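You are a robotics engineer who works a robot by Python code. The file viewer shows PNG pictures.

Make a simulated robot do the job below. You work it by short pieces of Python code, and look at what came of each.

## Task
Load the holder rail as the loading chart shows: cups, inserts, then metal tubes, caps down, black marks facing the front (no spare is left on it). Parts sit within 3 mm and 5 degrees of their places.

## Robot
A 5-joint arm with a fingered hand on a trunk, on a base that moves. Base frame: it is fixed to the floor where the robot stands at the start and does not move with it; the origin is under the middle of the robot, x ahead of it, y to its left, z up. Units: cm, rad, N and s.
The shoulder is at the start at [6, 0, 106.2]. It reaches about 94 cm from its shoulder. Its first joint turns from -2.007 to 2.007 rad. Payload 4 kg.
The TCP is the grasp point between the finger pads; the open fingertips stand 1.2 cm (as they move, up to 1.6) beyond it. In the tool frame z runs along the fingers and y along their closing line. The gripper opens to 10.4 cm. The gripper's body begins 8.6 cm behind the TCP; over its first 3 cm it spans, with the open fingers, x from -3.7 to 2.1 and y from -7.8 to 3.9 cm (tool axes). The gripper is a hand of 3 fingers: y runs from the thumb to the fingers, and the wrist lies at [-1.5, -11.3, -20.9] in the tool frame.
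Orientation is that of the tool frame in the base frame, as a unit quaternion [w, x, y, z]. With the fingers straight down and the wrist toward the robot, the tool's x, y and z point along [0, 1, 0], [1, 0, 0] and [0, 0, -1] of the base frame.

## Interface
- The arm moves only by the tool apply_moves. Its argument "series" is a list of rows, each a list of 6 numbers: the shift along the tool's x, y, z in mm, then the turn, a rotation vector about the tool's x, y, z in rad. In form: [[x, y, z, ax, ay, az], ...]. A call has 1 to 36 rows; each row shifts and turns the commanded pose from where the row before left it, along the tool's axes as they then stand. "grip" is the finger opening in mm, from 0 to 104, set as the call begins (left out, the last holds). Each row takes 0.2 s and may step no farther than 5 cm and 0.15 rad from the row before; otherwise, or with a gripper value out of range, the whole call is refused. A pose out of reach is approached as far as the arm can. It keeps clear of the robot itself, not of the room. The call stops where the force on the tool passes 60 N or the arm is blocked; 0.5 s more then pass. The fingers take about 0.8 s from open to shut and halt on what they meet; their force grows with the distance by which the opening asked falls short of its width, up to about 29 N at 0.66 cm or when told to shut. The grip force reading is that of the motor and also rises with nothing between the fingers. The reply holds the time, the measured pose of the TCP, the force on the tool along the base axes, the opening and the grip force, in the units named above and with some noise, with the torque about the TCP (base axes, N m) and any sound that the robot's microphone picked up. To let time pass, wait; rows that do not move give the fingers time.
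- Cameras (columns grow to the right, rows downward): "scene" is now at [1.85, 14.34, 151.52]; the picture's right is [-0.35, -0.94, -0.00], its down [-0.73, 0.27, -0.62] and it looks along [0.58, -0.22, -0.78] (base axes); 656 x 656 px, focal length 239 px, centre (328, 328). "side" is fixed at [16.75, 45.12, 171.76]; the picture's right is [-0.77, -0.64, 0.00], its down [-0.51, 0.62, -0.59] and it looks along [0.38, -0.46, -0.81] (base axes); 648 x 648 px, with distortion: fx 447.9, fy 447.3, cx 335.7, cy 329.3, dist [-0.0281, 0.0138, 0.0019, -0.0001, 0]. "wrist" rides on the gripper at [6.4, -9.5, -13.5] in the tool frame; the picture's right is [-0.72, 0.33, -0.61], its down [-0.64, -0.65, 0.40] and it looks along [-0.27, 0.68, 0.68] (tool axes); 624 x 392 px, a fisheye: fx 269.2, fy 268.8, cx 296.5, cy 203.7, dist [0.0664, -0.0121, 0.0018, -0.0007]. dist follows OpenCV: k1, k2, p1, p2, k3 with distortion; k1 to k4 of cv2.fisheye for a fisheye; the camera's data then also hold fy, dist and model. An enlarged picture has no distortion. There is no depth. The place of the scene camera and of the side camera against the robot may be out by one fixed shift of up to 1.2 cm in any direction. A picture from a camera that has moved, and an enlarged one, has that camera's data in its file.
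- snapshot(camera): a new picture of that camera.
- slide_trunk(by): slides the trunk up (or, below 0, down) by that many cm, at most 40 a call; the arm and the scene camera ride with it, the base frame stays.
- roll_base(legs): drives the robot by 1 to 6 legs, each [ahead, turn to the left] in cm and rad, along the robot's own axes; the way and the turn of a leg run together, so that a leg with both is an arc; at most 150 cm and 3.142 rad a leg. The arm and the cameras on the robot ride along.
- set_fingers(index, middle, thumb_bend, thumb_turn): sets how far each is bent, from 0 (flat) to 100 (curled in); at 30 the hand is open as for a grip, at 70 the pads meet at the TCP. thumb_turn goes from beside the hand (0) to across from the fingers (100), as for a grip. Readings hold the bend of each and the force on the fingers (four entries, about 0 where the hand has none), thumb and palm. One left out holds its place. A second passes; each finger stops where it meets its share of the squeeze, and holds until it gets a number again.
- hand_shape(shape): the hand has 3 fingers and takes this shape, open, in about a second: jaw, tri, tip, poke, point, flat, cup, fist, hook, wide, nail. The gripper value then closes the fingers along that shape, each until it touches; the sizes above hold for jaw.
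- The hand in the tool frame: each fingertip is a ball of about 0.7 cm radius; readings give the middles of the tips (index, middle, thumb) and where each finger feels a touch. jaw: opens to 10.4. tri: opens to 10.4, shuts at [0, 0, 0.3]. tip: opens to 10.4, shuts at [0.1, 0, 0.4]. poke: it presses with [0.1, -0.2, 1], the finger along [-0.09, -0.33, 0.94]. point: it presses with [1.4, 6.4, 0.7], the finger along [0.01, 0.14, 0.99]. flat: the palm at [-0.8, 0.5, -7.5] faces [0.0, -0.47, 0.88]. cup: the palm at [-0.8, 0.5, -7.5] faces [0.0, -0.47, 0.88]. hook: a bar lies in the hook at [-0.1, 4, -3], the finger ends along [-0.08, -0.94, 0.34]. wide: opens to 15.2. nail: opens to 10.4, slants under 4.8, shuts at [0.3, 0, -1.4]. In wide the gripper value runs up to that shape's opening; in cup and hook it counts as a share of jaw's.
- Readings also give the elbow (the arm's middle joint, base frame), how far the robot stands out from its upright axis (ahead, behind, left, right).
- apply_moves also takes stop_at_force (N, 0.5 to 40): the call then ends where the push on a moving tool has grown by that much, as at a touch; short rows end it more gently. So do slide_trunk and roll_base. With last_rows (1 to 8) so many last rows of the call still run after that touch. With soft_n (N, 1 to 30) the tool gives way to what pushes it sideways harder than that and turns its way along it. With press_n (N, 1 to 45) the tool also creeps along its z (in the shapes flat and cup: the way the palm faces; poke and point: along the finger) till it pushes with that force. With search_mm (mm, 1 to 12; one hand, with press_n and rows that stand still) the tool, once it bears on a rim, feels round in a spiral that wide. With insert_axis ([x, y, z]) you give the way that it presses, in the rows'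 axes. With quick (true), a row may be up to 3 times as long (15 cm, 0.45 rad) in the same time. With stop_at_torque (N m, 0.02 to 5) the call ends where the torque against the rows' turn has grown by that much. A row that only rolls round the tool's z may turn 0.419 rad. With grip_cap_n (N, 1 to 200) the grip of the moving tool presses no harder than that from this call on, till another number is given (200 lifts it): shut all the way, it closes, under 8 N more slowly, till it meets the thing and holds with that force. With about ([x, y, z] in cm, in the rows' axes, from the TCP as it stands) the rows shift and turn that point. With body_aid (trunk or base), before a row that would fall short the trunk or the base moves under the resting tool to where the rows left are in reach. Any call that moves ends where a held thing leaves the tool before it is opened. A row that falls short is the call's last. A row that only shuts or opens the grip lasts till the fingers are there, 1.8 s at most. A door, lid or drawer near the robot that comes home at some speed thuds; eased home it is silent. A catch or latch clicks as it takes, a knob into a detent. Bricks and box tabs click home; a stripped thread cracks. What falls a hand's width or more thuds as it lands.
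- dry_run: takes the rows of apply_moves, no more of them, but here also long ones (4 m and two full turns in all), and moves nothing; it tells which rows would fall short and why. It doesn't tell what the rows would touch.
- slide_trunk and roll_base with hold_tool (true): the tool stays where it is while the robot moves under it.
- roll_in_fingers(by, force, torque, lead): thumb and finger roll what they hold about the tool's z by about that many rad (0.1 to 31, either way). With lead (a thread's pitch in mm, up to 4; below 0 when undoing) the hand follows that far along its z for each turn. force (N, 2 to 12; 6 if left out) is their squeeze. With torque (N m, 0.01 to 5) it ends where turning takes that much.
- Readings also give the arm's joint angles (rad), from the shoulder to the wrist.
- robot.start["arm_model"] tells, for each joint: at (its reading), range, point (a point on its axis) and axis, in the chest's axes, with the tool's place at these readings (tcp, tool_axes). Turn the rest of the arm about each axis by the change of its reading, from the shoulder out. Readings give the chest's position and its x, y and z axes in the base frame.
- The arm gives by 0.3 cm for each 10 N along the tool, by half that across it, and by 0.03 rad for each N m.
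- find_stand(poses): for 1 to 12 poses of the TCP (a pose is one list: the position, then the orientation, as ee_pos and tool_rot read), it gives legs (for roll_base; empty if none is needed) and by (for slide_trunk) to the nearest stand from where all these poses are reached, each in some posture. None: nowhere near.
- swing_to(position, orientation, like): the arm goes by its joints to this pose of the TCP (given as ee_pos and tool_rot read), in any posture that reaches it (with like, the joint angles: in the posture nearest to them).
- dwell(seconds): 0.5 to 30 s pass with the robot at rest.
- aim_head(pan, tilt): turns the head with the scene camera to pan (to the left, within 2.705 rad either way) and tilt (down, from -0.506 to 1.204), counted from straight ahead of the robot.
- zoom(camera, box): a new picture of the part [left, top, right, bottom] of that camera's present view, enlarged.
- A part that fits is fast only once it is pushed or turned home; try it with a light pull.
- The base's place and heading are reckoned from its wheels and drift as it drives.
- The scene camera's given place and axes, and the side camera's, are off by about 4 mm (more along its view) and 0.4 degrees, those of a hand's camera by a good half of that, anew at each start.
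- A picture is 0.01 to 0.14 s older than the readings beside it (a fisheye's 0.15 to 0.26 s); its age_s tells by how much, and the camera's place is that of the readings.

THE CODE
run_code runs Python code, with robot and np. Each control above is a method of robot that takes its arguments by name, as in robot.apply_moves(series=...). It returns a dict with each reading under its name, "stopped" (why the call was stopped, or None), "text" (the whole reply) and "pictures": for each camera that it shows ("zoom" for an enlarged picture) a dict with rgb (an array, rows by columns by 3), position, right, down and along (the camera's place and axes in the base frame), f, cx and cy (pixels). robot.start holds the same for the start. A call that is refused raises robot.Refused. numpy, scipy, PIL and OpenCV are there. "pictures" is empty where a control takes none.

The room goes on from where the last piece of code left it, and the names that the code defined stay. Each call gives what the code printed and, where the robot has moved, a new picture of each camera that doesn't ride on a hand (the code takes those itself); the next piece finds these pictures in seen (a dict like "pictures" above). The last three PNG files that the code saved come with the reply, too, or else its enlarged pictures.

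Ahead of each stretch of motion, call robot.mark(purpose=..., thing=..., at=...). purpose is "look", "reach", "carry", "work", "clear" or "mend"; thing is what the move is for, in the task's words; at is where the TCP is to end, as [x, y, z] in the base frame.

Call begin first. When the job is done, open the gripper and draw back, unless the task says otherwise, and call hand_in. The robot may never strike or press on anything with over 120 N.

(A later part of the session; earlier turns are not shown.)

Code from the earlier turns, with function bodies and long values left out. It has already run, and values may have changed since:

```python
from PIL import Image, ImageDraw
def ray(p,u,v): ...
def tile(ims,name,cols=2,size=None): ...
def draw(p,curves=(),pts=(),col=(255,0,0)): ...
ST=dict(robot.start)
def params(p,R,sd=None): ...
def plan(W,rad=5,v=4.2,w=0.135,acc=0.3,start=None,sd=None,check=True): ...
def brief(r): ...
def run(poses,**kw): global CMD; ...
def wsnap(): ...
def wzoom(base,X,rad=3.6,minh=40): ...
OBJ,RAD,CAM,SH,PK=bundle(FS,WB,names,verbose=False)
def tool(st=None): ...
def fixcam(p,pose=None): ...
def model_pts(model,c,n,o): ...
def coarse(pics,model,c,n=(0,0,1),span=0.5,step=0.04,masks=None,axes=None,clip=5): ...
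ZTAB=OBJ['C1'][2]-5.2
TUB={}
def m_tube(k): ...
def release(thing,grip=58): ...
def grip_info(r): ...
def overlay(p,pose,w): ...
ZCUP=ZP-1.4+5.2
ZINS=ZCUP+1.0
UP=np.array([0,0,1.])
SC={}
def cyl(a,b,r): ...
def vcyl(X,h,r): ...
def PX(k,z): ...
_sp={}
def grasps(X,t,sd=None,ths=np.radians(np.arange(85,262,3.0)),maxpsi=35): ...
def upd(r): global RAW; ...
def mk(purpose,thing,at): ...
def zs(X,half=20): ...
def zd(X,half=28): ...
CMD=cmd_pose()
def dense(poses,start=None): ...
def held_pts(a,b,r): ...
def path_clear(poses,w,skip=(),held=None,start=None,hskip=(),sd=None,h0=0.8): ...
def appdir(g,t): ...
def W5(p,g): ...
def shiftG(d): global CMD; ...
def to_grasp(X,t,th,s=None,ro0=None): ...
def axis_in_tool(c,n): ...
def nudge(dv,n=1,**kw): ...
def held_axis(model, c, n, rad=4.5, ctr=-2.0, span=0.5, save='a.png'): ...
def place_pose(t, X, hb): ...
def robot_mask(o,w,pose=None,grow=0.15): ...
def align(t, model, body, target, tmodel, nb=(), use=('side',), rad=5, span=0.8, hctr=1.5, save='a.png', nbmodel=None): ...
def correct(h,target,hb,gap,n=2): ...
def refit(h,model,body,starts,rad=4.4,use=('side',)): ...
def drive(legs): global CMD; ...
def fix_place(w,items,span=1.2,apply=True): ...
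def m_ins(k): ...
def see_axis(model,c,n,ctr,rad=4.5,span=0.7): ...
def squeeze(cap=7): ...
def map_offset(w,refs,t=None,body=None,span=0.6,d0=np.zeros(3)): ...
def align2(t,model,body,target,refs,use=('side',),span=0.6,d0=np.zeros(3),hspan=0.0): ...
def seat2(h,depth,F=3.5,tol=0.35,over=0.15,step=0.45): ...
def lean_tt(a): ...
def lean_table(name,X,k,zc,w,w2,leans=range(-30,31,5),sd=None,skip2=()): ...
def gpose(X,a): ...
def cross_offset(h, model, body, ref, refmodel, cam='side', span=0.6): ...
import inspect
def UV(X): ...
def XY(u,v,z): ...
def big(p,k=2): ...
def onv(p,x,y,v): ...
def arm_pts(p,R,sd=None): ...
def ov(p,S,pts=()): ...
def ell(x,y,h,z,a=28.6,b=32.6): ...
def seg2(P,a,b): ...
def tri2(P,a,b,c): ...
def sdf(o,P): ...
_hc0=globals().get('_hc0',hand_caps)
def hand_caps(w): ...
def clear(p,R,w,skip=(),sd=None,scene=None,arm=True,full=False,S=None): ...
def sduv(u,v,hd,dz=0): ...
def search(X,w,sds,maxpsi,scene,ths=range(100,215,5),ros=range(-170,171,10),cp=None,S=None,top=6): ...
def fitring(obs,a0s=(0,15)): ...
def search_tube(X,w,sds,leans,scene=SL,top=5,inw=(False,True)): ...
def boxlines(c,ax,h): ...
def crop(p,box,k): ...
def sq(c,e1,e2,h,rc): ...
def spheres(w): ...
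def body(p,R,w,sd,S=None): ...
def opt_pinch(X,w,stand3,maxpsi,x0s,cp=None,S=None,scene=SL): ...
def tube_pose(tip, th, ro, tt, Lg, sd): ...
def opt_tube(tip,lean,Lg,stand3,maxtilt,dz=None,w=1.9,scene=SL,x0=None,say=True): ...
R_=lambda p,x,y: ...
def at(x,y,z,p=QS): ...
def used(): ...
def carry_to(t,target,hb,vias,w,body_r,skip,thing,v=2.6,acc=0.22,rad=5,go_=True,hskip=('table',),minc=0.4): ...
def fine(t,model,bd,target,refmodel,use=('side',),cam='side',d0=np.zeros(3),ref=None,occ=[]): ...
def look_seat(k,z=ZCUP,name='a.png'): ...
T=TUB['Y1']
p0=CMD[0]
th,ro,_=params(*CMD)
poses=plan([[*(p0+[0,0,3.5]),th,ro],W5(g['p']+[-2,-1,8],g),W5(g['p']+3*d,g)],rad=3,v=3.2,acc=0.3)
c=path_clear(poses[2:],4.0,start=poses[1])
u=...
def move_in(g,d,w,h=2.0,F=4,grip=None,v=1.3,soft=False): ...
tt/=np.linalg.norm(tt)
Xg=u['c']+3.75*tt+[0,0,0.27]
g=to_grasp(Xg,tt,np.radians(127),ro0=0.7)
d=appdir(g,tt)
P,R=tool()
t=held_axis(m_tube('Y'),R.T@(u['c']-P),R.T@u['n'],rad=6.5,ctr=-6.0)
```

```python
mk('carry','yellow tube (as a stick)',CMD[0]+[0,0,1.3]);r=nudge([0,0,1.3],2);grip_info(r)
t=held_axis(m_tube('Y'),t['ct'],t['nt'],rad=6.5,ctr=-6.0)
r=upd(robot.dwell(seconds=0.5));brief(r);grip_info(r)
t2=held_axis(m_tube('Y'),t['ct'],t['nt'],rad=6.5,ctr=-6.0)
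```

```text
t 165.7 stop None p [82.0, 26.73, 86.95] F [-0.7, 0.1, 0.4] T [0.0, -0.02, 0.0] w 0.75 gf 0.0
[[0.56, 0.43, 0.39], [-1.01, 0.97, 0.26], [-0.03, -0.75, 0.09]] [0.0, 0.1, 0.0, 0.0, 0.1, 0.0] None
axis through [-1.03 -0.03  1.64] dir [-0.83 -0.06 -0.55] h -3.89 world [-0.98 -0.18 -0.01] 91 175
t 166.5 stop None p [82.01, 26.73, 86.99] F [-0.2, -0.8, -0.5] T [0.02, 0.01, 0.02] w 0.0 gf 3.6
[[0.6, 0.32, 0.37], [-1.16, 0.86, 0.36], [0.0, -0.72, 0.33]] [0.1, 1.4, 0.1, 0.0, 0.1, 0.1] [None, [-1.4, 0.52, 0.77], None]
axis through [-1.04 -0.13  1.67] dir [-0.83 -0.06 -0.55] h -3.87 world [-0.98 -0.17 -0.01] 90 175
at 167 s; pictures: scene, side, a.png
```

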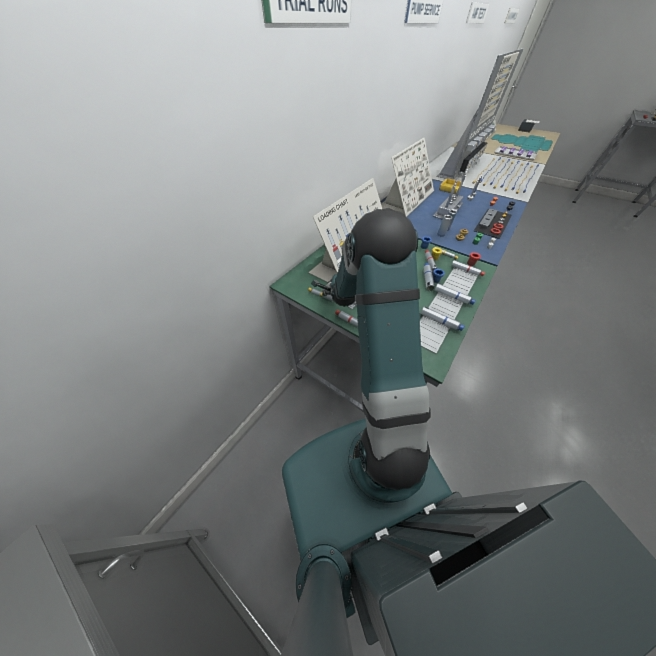

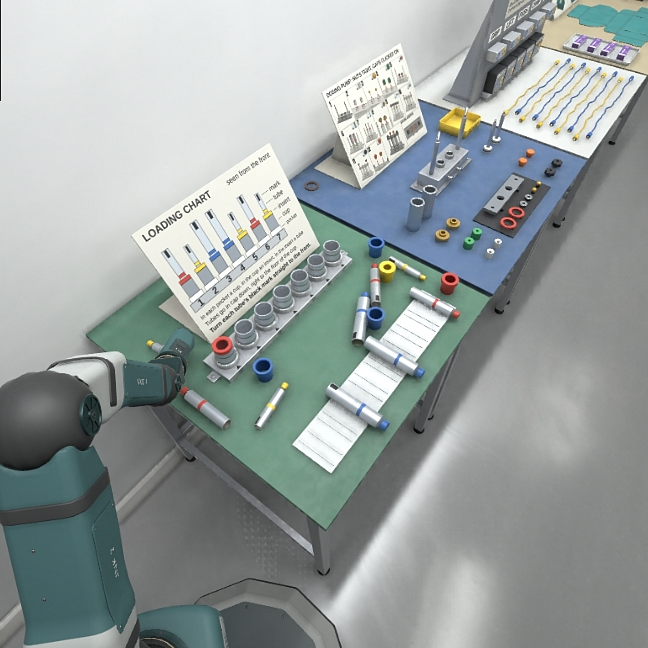

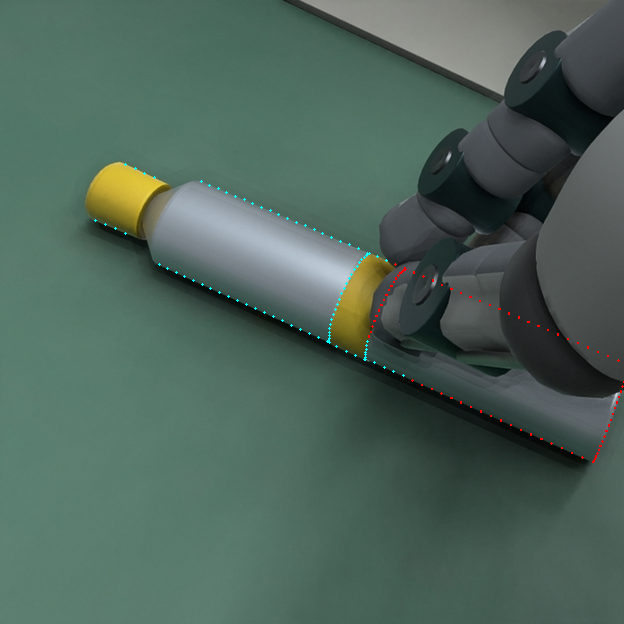

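```python
P,R=tool();e=P+R@t2['ct'];nn=R@t2['nt'];print(e,nn)
nn[2]=0;nn/=np.linalg.norm(nn);e[2]=ZTAB+0.95
TUB['Y1']=dict(c=e-5.75*nn,t=-nn,end=e);SC['Y1']=cyl(e,e-11.5*nn,0.95)
for w_ in(0,3,6,10.4): print(w_,clear(P,R,w_,full=True))
```

```text
[76.99 24.85 84.74] [-0.99 -0.17 -0.  ]
0 [(-0.38, 'Y1', (-1.1, 0.7, 0.4)), (1.24, 'table', (-1.1, 0.7, 0.4)), (2.68, 'cup1', (-1.9, 2.0, -8.8)), (3.38, 'chart', (-1.5, 3.5, -3.1))]
3 [(0.89, 'Y1', (-1.1, 2.2, 0.4)), (1.38, 'table', (-1.1, 2.2, 0.4)), (2.68, 'cup1', (-1.9, 2.0, -8.8)), (2.78, 'chart', (-1.5, 4.2, -3.4))]
6 [(1.42, 'table', (0.0, -3.7, 0.3)), (2.21, 'Y1', (0.0, -3.7, 0.3)), (2.24, 'chart', (-1.5, 4.9, -3.8)), (2.68, 'cup1', (-1.9, 2.0, -8.8))]
10.4 [(0.79, 'chart', (-1.3, 6.2, -2.2)), (1.21, 'table', (0.0, -5.9, 0.3)), (2.34, 'foot', (-1.1, 5.9, 0.4)), (2.68, 'cup1', (-1.9, 2.0, -8.8))]
at 167 s; pictures: none, as the robot has not moved
```

```python
mk('mend','yellow tube (as a stick)',CMD[0])
r=upd(robot.hand_shape(shape='tip'));brief(r);grip_info(r);print(r['bend'],r['text'][:300])
u=see_axis(m_tube('Y'),TUB['Y1']['end']-[0,0,0.12],-TUB['Y1']['t'],-5.5,rad=7)
tile([u['w']],'b.png',1,1248)
```

```text
t 167.4 stop None p [82.0, 26.72, 86.95] F [0.0, 0.6, 1.0] T [0.0, -0.06, 0.0] w 9.6 gf 0.0
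[[0.1, 5.63, 0.34], [-0.84, -0.53, -4.44], [0.02, -5.51, 0.22]] [0.0, 0.0, 0.0, 0.0, 0.0, 0.0] None
[32.0, 91.0, 33.0, 97.0] clock: 167.4
ee_pos: [82.0, 26.72, 86.95]
tool_rot: [0.008, 0.947, 0.133, 0.294]
contact_force: [0.0, 0.6, 1.0]
ft_torque: [0.0, -0.06, 0.0]
grip_width: 9.6
grip_force: 0.0
shape: tip
bend: [32.0, 91.0, 33.0, 97.0]
finger forces: [0.0, 0.0, 0.0, 0.0, 0.0, 0.0]
fingertips: [[0.1, 5.63, 0.34], [-0.84,
seen [76.75 25.5  84.83] [-0.99 -0.16 -0.  ] 116 175 off map [-0.24  0.65  0.08]
at 168 s; pictures: scene, side, a.png, b.png
```

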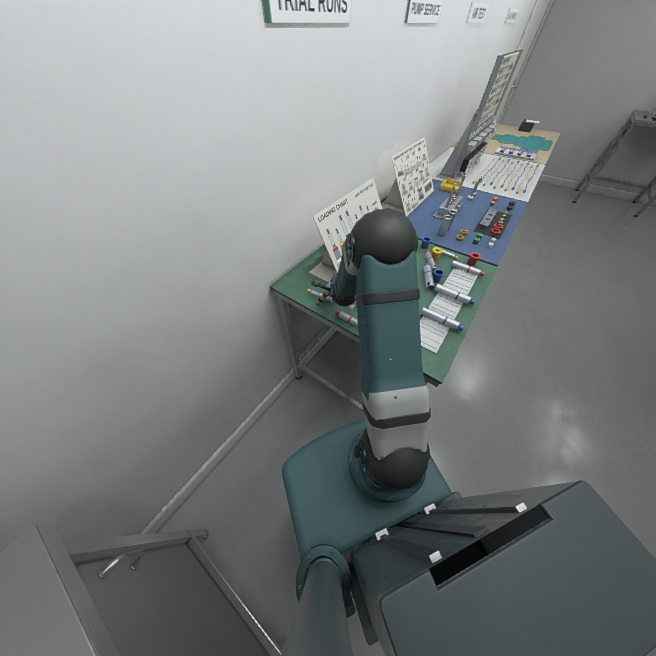

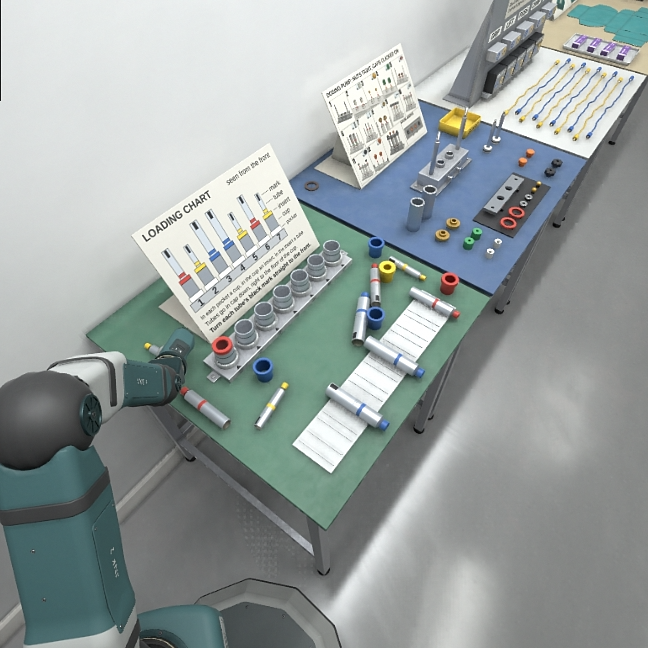

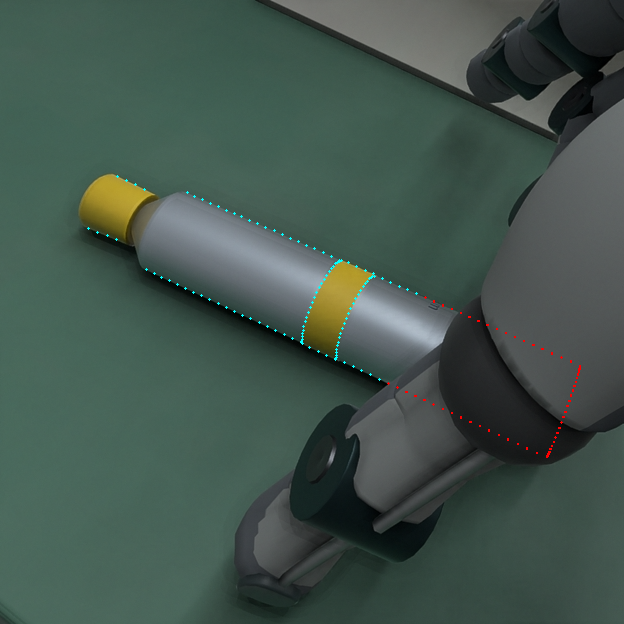

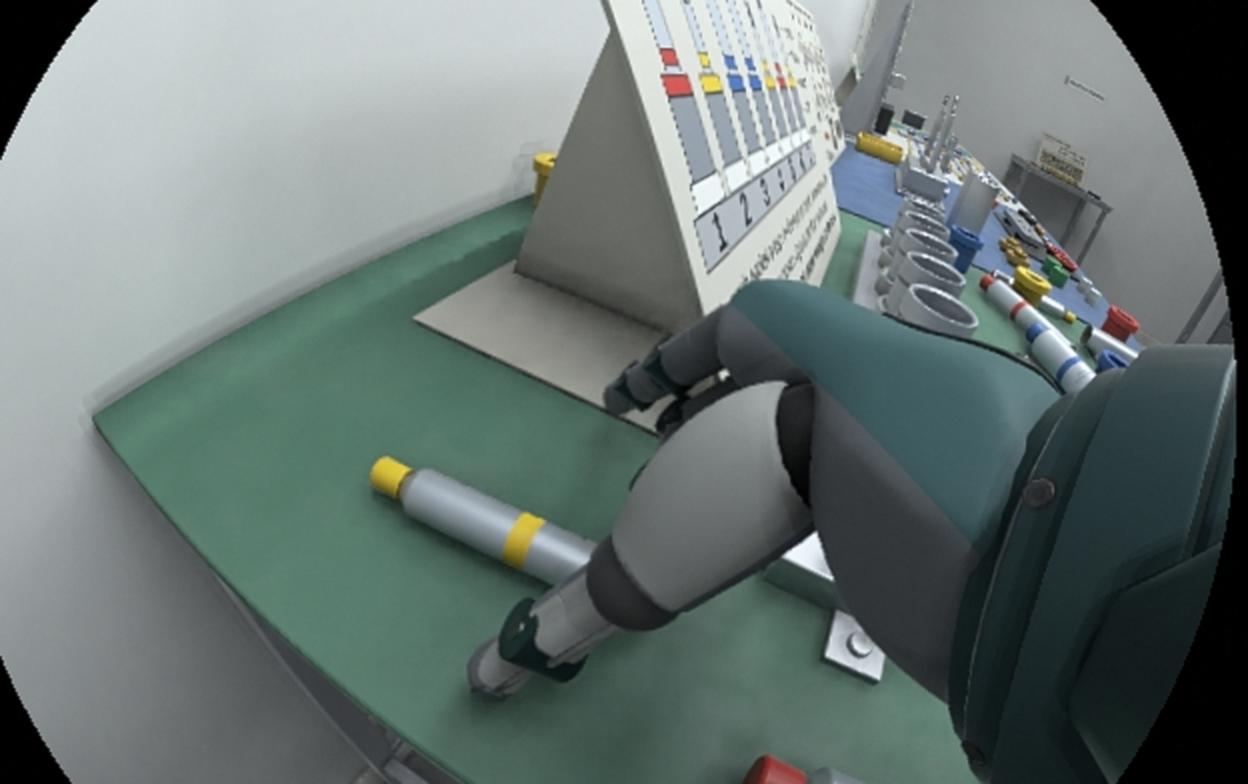

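```python
SHAPE='tip';CPJ=np.array([-0.2,0.1,0.38]);CPT=np.array([0.06,0.0,0.36]);CP=CPT
_hcj=_hc0
def _hc0(w):
    C=_hcj(w)
    if SHAPE=='jaw': return C
    out=[]
    for i,(a,b,r) in enumerate(C):
        if i<4:
            f_=lambda x:x+np.array([-0.52*np.clip((x[2]+7.9)/8.3,0,1),0,0]);out.append((f_(a),f_(b),r))
        elif i>=8: out.append((a,b,r))
    m=[np.array(x) for x in([-1.75,3.1,-7.9],[-1.4,2.3,-3.2],[-1.1,-0.1,-2.5],[-0.84,-0.53,-4.44])]
    return out+[(m[0],m[1],0.95),(m[1],m[2],0.88),(m[2],m[3],0.8)]
def hand_caps(w): return _hc0(w)
def set_shape(s):
    global SHAPE,CP
    SHAPE=s;CP=CPT if s=='tip' else CPJ;_sp.clear()
set_shape('tip')
w=u['w'];qa=fixcam(wzoom(w,OBJ['YA']-[0,0,2],4.5));ua=coarse(qa,m_ins('Y'),OBJ['YA'],span=2.0,step=0.05,masks=[lambda X:np.zeros(len(X),bool)]);print(ua)
u2=see_axis(m_tube('Y'),u['c'],u['n'],-5.5,rad=7)
tile([draw(qa,[model_pts(m_ins('Y'),OBJ['YA'],UP,qa['position'])[0]]),overlay(u2['w'],tool(),9.6)],'a.png',2,800);QA=qa
```

```text
[100.9  -2.7  88.3]
seen [76.73 25.54 84.9 ] [-0.99 -0.16  0.01] 116 175 off map [-0.02  0.04  0.07]
at 168 s; pictures: a.png
```

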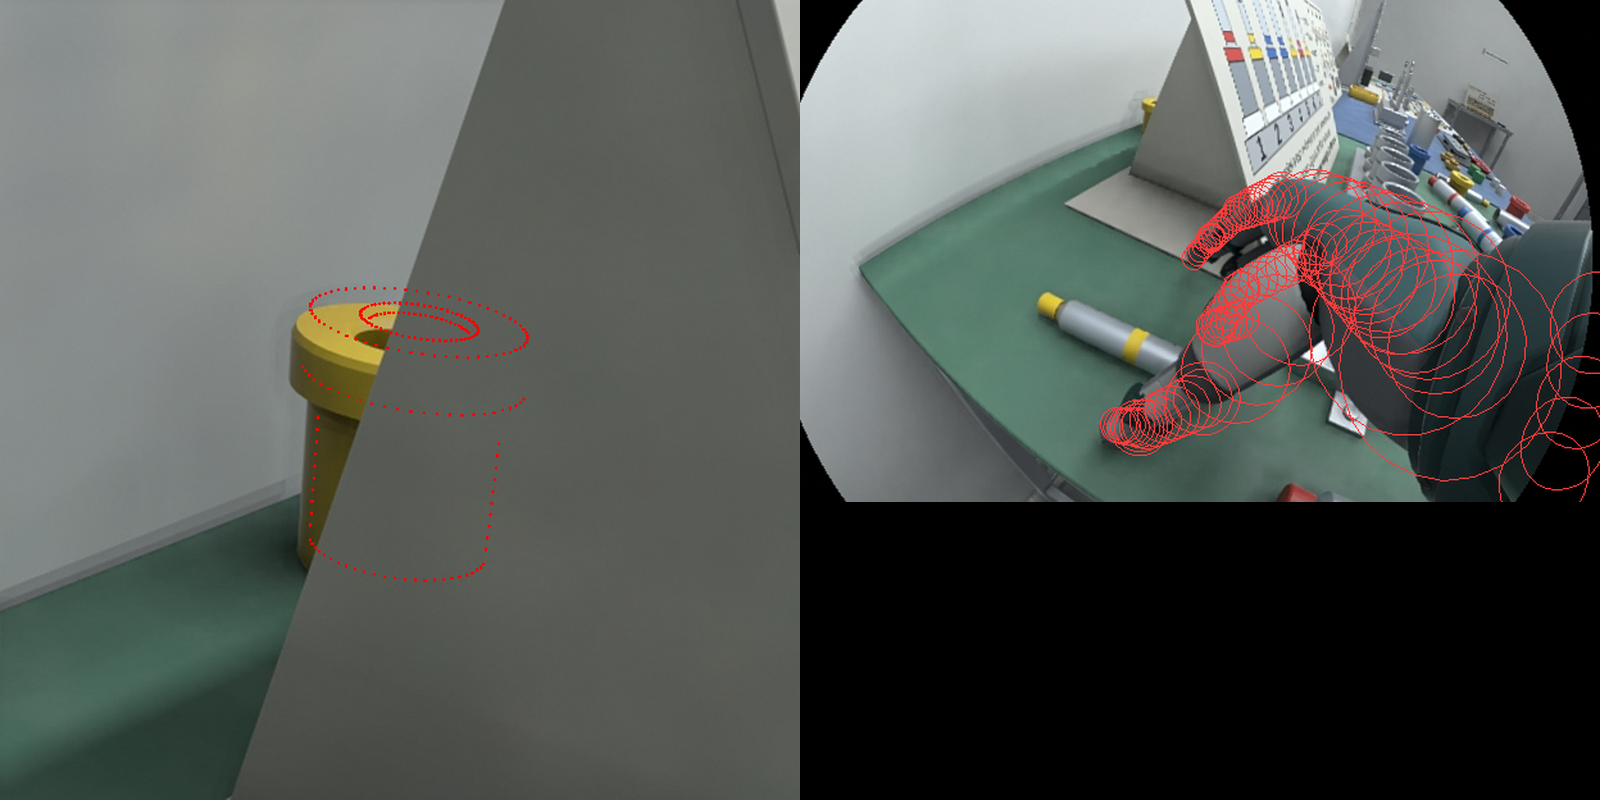

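```python
P,R=tool();w=fixcam(wsnap());c_=P+R@np.array([-1,0,-3])
S=np.array([[*(P+R@np.array(x)),r] for x,r in(([-1.4,2.3,-3.2],0.88),([-1.1,-0.1,-2.5],0.88),([-0.84,-0.53,-4.44],0.7))])
tile([ov(zd(c_,30),S),ov(fixcam(wzoom(w,c_,4.5)),S),ov(zs(c_,20),S)],'a.png',3,620)
tt=-u2['n'].copy();tt[2]=0;tt/=np.linalg.norm(tt);Xg=u2['c']+4.6*tt;Xg[2]=84.83
for g in grasps(Xg,tt,maxpsi=14):
    if g['phi']>0: print(np.degrees([g['th'],g['ro']]).round(),round(g['phi']),round(g['psi']),clear(g['p'],g['R'],3.0,full=True)[:3])
```

```text
[115.  50.] 45 12 [(-0.45, 'Y1', (-1.2, 0.4, -2.6)), (-0.34, 'table', (0.0, -2.2, 0.3)), (1.66, 'R1', (-1.5, -3.2, -11.0))]
[118.  51.] 44 9 [(-0.4, 'Y1', (-1.2, 0.4, -2.6)), (-0.23, 'table', (0.0, -2.2, 0.3)), (2.11, 'R1', (-1.5, -3.2, -11.0))]
[121.  51.] 42 7 [(-0.35, 'Y1', (-1.2, 0.4, -2.6)), (-0.13, 'table', (0.0, -2.2, 0.3)), (2.56, 'R1', (-1.5, -3.2, -11.0))]
[124.  52.] 41 4 [(-0.3, 'Y1', (-1.2, 0.4, -2.6)), (-0.03, 'table', (0.0, -2.2, 0.3)), (2.75, 'cup1', (-1.9, 2.0, -8.8))]
[127.  52.] 39 2 [(-0.24, 'Y1', (-1.2, 0.4, -2.6)), (0.06, 'table', (0.0, -2.2, 0.3)), (2.72, 'cup1', (-1.9, 2.0, -8.8))]
[130.  52.] 37 0 [(-0.18, 'Y1', (-1.2, 0.4, -2.6)), (0.16, 'table', (0.0, -2.2, 0.3)), (2.71, 'cup1', (-1.9, 2.0, -8.8))]
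[133.  52.] 35 -3 [(-0.12, 'Y1', (-1.2, 0.4, -2.6)), (0.1, 'table', (0.1, 2.2, 0.4)), (2.72, 'cup1', (-1.9, 2.0, -8.8))]
[136.  51.] 33 -5 [(-0.1, 'Y1', (0.1, 2.2, 0.4)), (0.01, 'table', (0.1, 2.2, 0.4)), (2.75, 'cup1', (-1.9, 2.0, -8.8))]
[139.  51.] 31 -7 [(-0.09, 'Y1', (0.1, 2.2, 0.4)), (-0.08, 'table', (0.1, 2.2, 0.4)), (2.81, 'cup1', (-1.9, 2.0, -8.8))]
[142.  51.] 29 -9 [(-0.16, 'table', (0.1, 2.2, 0.4)), (-0.09, 'Y1', (0.1, 2.2, 0.4)), (2.9, 'cup1', (-1.9, 2.0, -8.8))]
[145.  50.] 27 -12 [(-0.25, 'table', (0.1, 2.2, 0.4)), (-0.08, 'Y1', (0.1, 2.2, 0.4)), (2.84, 'chart', (1.0, 3.7, -5.4))]
[148.  50.] 25 -14 [(-0.33, 'table', (0.1, 2.2, 0.4)), (-0.07, 'Y1', (0.1, 2.2, 0.4)), (2.66, 'chart', (1.1, 3.6, -5.9))]
at 168 s; pictures: a.png
```

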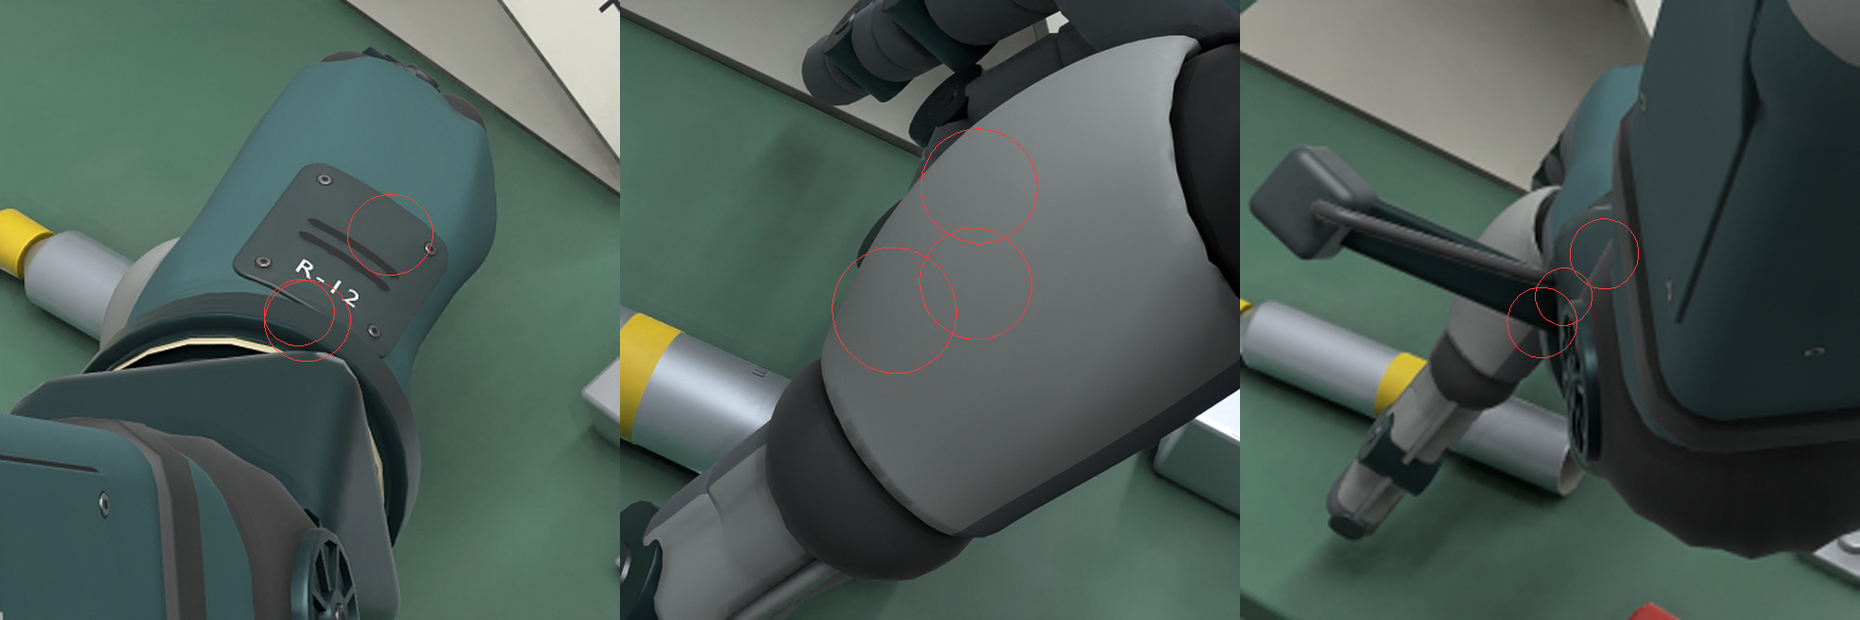

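```python
q=fixcam(wzoom(w,c_,4.5));Image.fromarray(big(q)).save('a.png')
def intool(q,x,y,X0):
    o_,d_=ray(q,x,y);o_=R.T@(o_-P);d_=R.T@d_;return (o_+d_*(X0-o_[0])/d_[0]).round(2)
kk=624/620
print('PIP hub',intool(q,(940-620)*kk,100*kk,-0.65),'DIP',intool(q,(895-620)*kk,248*kk,-0.6))
```

```text
PIP hub [-0.65  3.97 -2.54] DIP [-0.6   0.56 -2.78]
at 168 s; pictures: a.png
```

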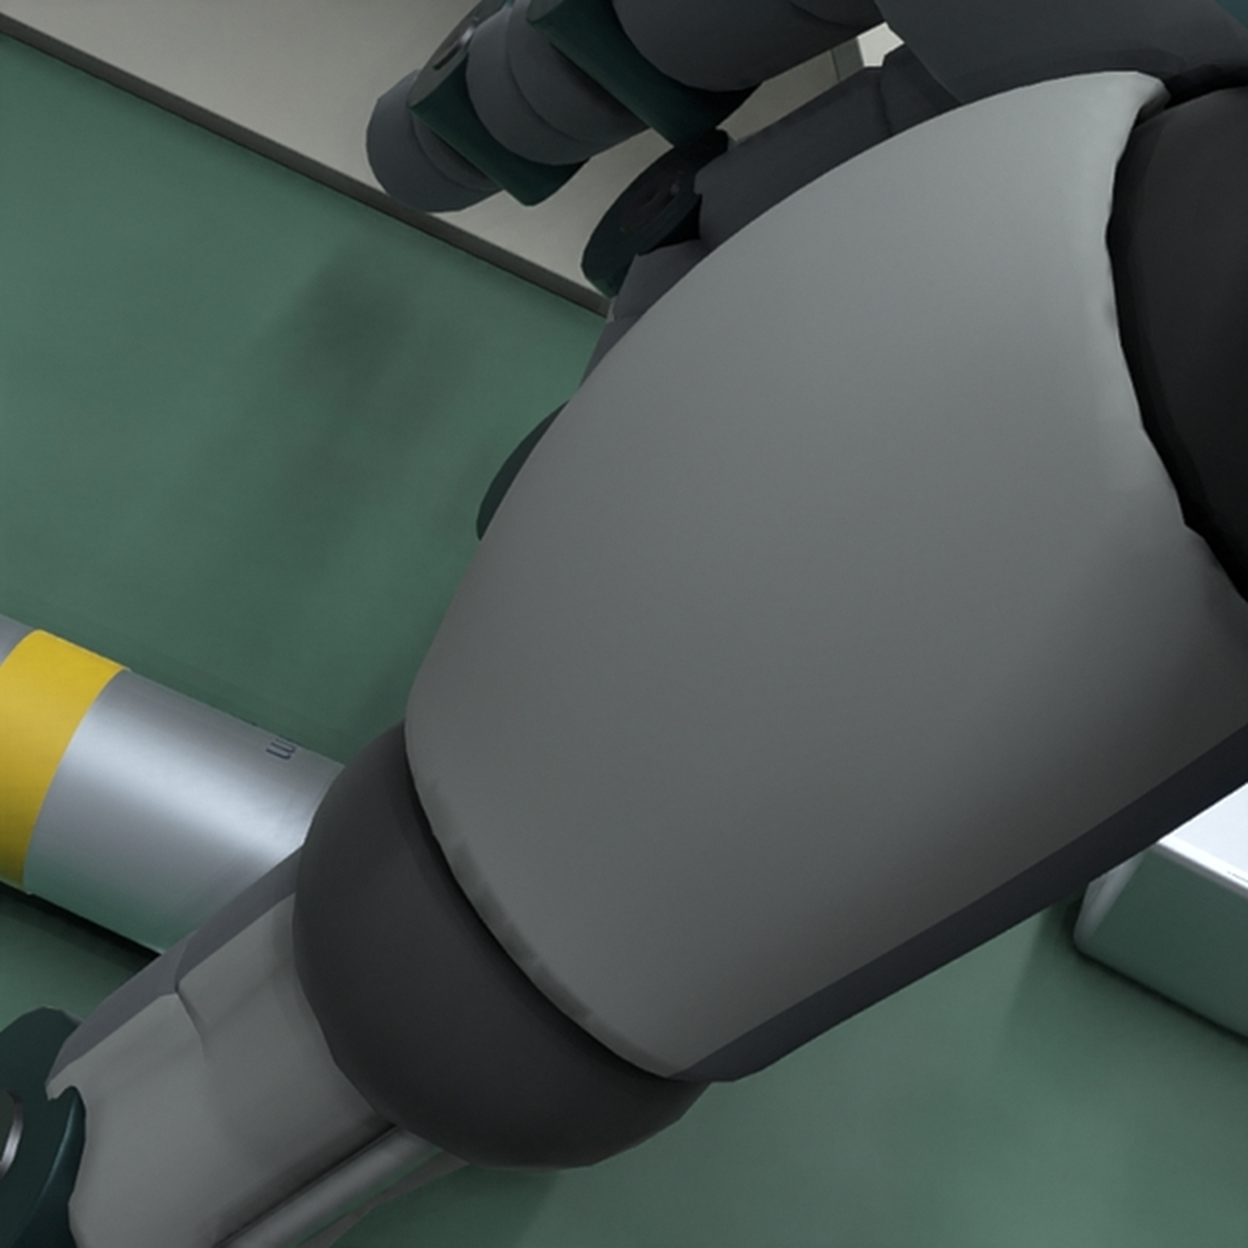

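```python
src=inspect.getsource(_hc0).replace('[-1.4,2.3,-3.2],[-1.1,-0.1,-2.5]','[-1.3,3.2,-3.2],[-1.0,0.45,-2.95]').replace('(m[1],m[2],0.88)','(m[1],m[2],0.82)');exec(src);_sp.clear()
g=to_grasp(Xg,tt,np.radians(132),ro0=0.8);d=appdir(g,tt);print(g['phi'],g['psi'])
move_in(g,d,3.2,h=1.2,grip=32,F=2.5,v=0.8,soft=True);grip_info(ST)
P,R=tool();t=held_axis(m_tube('Y'),R.T@(u2['c']-P),R.T@u2['n'],rad=6.5,ctr=-6.0)
def off_centre(t):
    a=t['ct']+t['nt']*((CP-t['ct'])@t['nt'])-CP;dn=np.cross([0,1,0],t['nt']);dn*=np.sign(dn[2]);dn/=np.linalg.norm(dn);print('axis is %.2f beyond the tips, %.2f toward the fingers'%(a@dn,a[1]));return a@dn
off_centre(t)
```

```text
35.72183963966667 -2.0166168058418203
4 rows; clearance [('Y1', (-0.01, (0.1, 2.3, 0.4), '4/4')), ('table', (0.12, (0.1, 2.3, 0.4), '4/4')), ('cup1', (2.57, (-1.9, 2.0, -8.8), '1/4')), ('chart', (3.0, (0.8, 4.2, -3.5), '1/4'))]
t 169.2 stop None p [82.44, 27.4, 85.21] F [0.2, -0.7, 2.0] T [-0.06, 0.0, 0.01] w 3.72 gf 6.1
[[-0.01, 2.44, 0.39], [-0.88, -0.41, -4.71], [-0.01, -2.68, 0.23]] [1.8, 0.1, 0.0, 0.0, 0.0, 0.1] [[-0.51, 2.5, 1.09], None, None]
axis through [-0.04 -0.12  0.49] dir [-0.81  0.01 -0.59] h -4.56 world [-0.99 -0.16  0.  ] 116 175
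axis is 0.17 beyond the tips, -0.12 toward the fingers
at 169 s; pictures: scene, side, a.png
```

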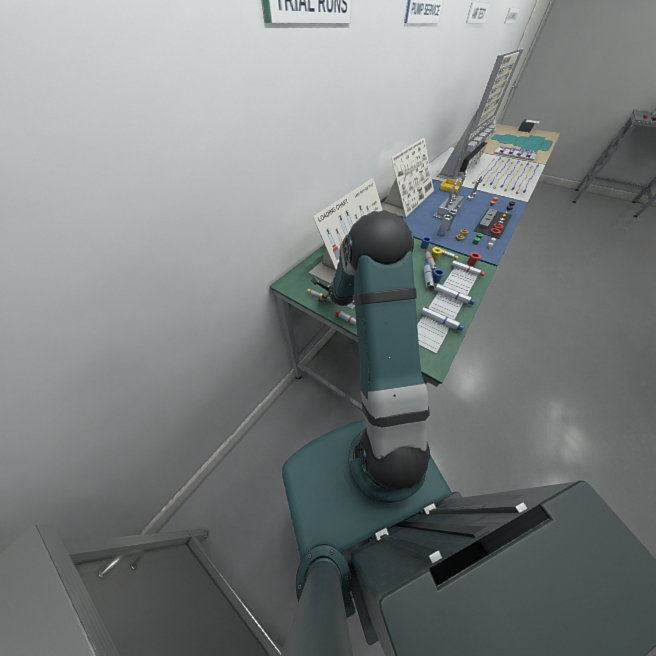

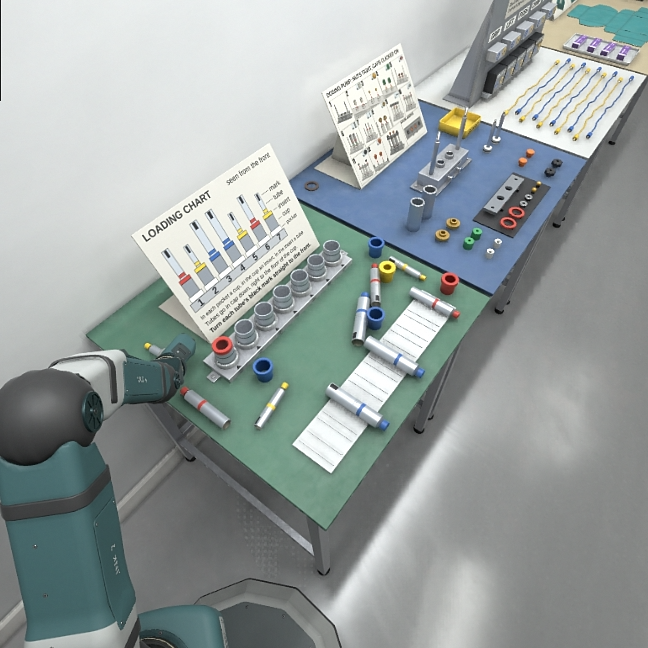

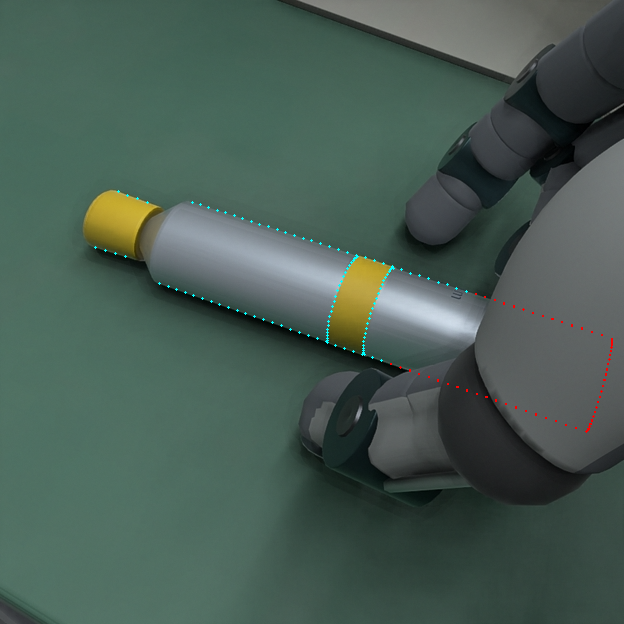

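```python
r=nudge([0,0,0.06],1,grip=0,grip_cap_n=6);grip_info(r)
if r['finger forces'][4]<4.5: r=upd(robot.dwell(seconds=0.7));brief(r);grip_info(r)
t=held_axis(m_tube('Y'),t['ct'],t['nt'],rad=6.5,ctr=-6.0);off_centre(t)
```

```text
t 170.3 stop None p [82.44, 27.38, 85.26] F [-0.8, -0.3, 1.5] T [-0.02, -0.05, 0.03] w 1.07 gf 5.6
[[0.02, 1.37, 0.51], [-0.88, -0.41, -4.71], [0.04, -1.6, 0.4]] [2.8, 0.0, 0.1, 0.0, 2.2, 0.0] [[-0.15, 1.05, 0.74], None, [0.0, -1.03, 0.35]]
t 171.0 stop None p [82.45, 27.4, 85.19] F [-0.8, -0.5, -0.1] T [-0.01, -0.01, 0.01] w 1.8 gf 2.9
[[0.12, 1.45, 0.4], [-0.9, -0.37, -5.31], [0.0, -1.62, 0.26]] [2.1, 0.0, 0.0, 0.1, 2.2, 0.0] [[0.09, 0.89, 0.25], None, [-0.01, -0.9, 0.29]]
axis through [0.04 0.12 0.4 ] dir [-0.8   0.03 -0.59] h -4.55 world [-0.98 -0.18  0.01] 103 175
axis is 0.05 beyond the tips, 0.12 toward the fingers
at 171 s; pictures: scene, side, a.png
```

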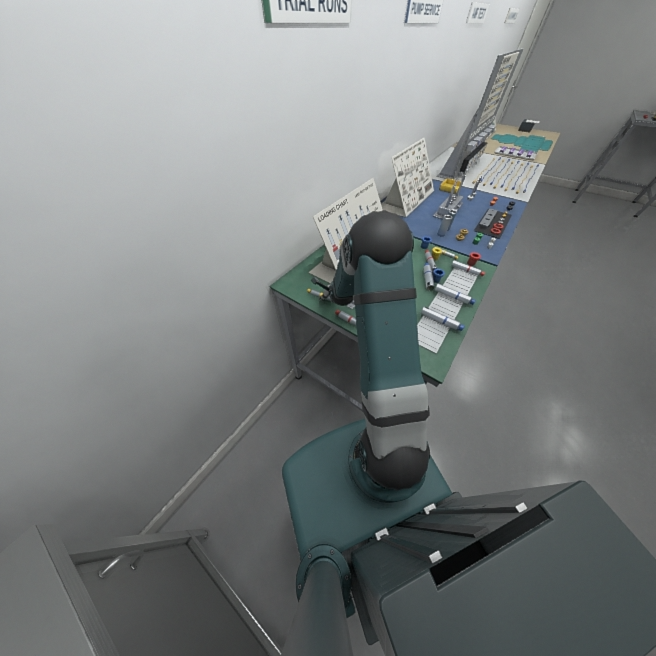

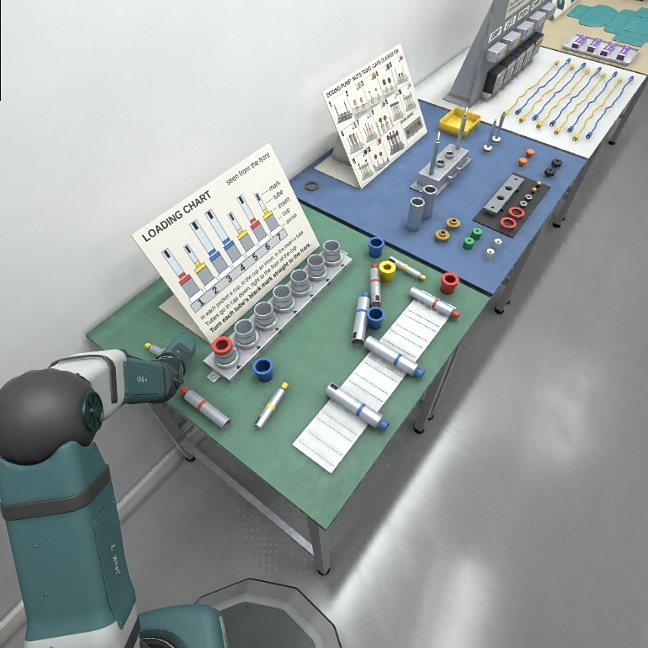

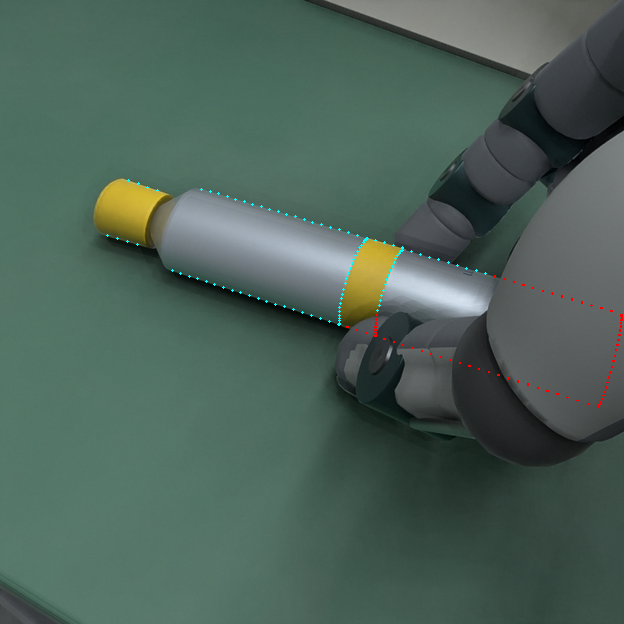

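```python
mk('carry','yellow tube (as a stick)',CMD[0]+[0,0,1.3]);r=nudge([0,0,1.3],2);grip_info(r)
t2=held_axis(m_tube('Y'),t['ct'],t['nt'],rad=6.5,ctr=-6.0);off_centre(t2)
```

```text
t 171.8 stop None p [82.26, 27.44, 86.52] F [-0.3, 0.6, 0.3] T [0.0, 0.0, 0.01] w 1.58 gf 2.8
[[0.08, 1.38, 0.43], [-0.87, -0.41, -5.32], [0.0, -1.62, 0.26]] [2.3, 0.0, 0.1, 0.0, 2.4, 0.0] [[0.13, 0.95, 0.38], None, [0.02, -1.06, 0.27]]
axis through [0.   0.14 0.44] dir [-0.79  0.04 -0.62] h -4.52 world [-0.98 -0.19  0.04] 102 175
axis is 0.10 beyond the tips, 0.14 toward the fingers
at 172 s; pictures: scene, side, a.png
```

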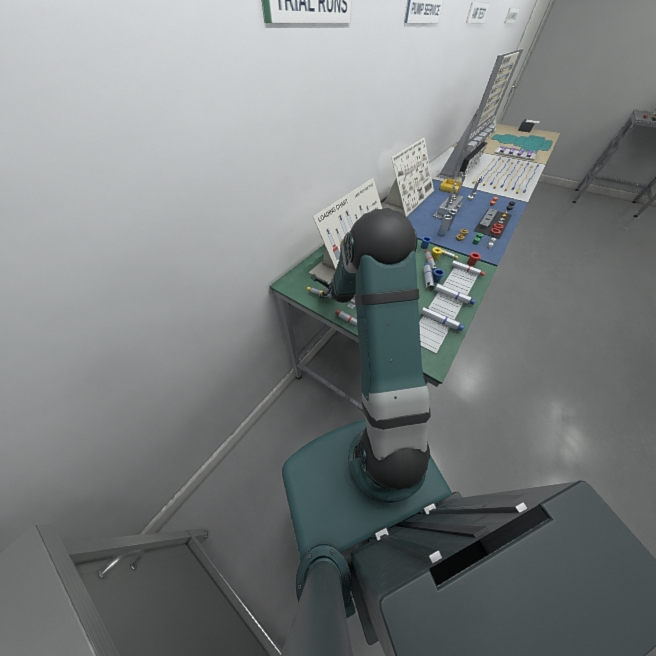

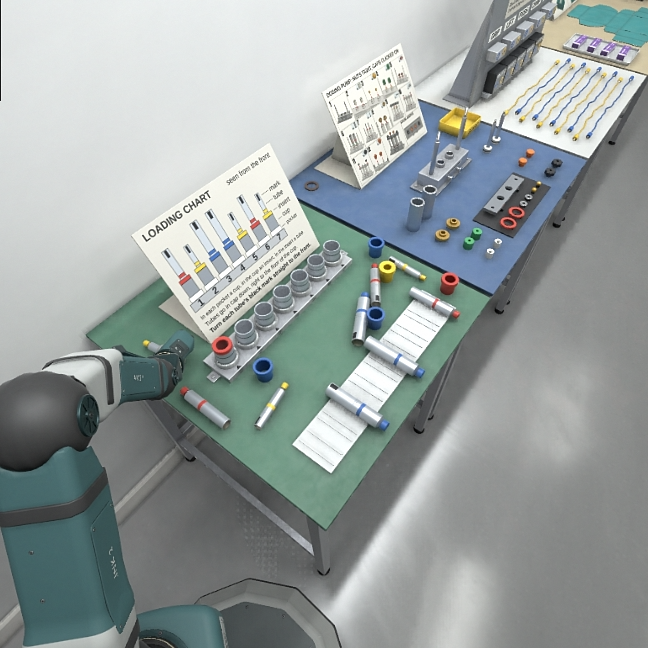

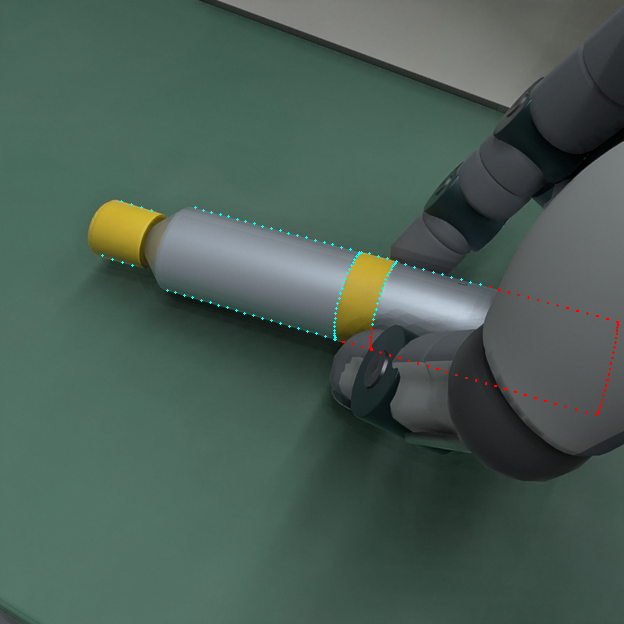

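```python
t=t2;tgt=OBJ['IB1']+[0,0,1.0];gp=place_pose(t,tgt,-11.5);print(np.degrees([gp['th'],gp['ro']]),gp['p'])
p0=CMD[0];th,ro,_=params(*CMD);mix=lambda f:[th+(gp['th']-th)*f,ro+(gp['ro']-ro)*f]
vias=[[*(p0+[-1,-0.3,4.5]),*mix(0.12)],[73,23.5,97.5,*mix(0.6)],[*(gp['p']+[2,2.5,1.8]),*mix(0.95)]]
r=carry_to(t,tgt,-11.5,vias,1.9,0.95,('Y1',),'yellow tube (as a stick)',v=2.4,hskip=())
if r and not r['stopped']:
    t=held_axis(m_tube('Y'),t['ct'],t['nt'],rad=7,ctr=-7.0,span=0.8);off_centre(t)
```

```text
[118.04 -62.92] [61.16 15.49 96.55]
19 rows; clearance [('held-cup1', (0.26, '25/32')), ('held-IB1', (1.0, '32/32')), ('table', (1.95, (0.1, 1.7, 0.4), '1/32')), ('held-table', (2.01, '2/32')), ('cup1', (2.66, (-1.9, 2.0, -8.8), '1/32')), ('chart', (3.3, (0.8, 3.9, -3.3), '1/32'))]
NOT MOVED
at 172 s; pictures: none, as the robot has not moved
```

```python
vias=[[*(p0+[-1,-0.3,5]),*mix(0.12)],[71.5,24.0,99.0,*mix(0.62)],[*(gp['p']+[1.2,2.5,2.2]),*mix(0.96)]]
r=carry_to(t,tgt,-11.5,vias,1.9,0.95,('Y1',),'yellow tube (as a stick)',v=2.4,hskip=(),minc=0.9)
if r and not r['stopped']:
    t=held_axis(m_tube('Y'),t['ct'],t['nt'],rad=7,ctr=-7.0,span=0.8);off_centre(t)
```

```text
20 rows; clearance [('held-IB1', (1.0, '34/34')), ('held-cup1', (1.02, '26/34')), ('table', (1.93, (0.1, 1.7, 0.4), '1/34')), ('held-table', (1.99, '2/34')), ('cup1', (2.65, (-1.9, 2.0, -8.8), '1/34')), ('chart', (3.3, (0.8, 3.9, -3.3), '1/34'))]
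t 176.1 stop None p [62.64, 16.66, 96.64] F [0.6, 0.1, 0.1] T [-0.03, -0.05, -0.03] w 1.58 gf 2.9
[[0.08, 1.38, 0.43], [-0.87, -0.41, -5.32], [0.0, -1.62, 0.26]] [2.3, 0.0, 0.0, 0.0, 2.3, 0.0] [[0.07, 0.83, 0.38], None, [-0.06, -1.01, 0.29]]
axis through [-0.03  0.18  0.49] dir [-0.8   0.03 -0.6 ] h -4.5 world [-0.01 -0.01  1.  ] 102 175
axis is 0.16 beyond the tips, 0.18 toward the fingers
at 176 s; pictures: scene, side, a.png
```

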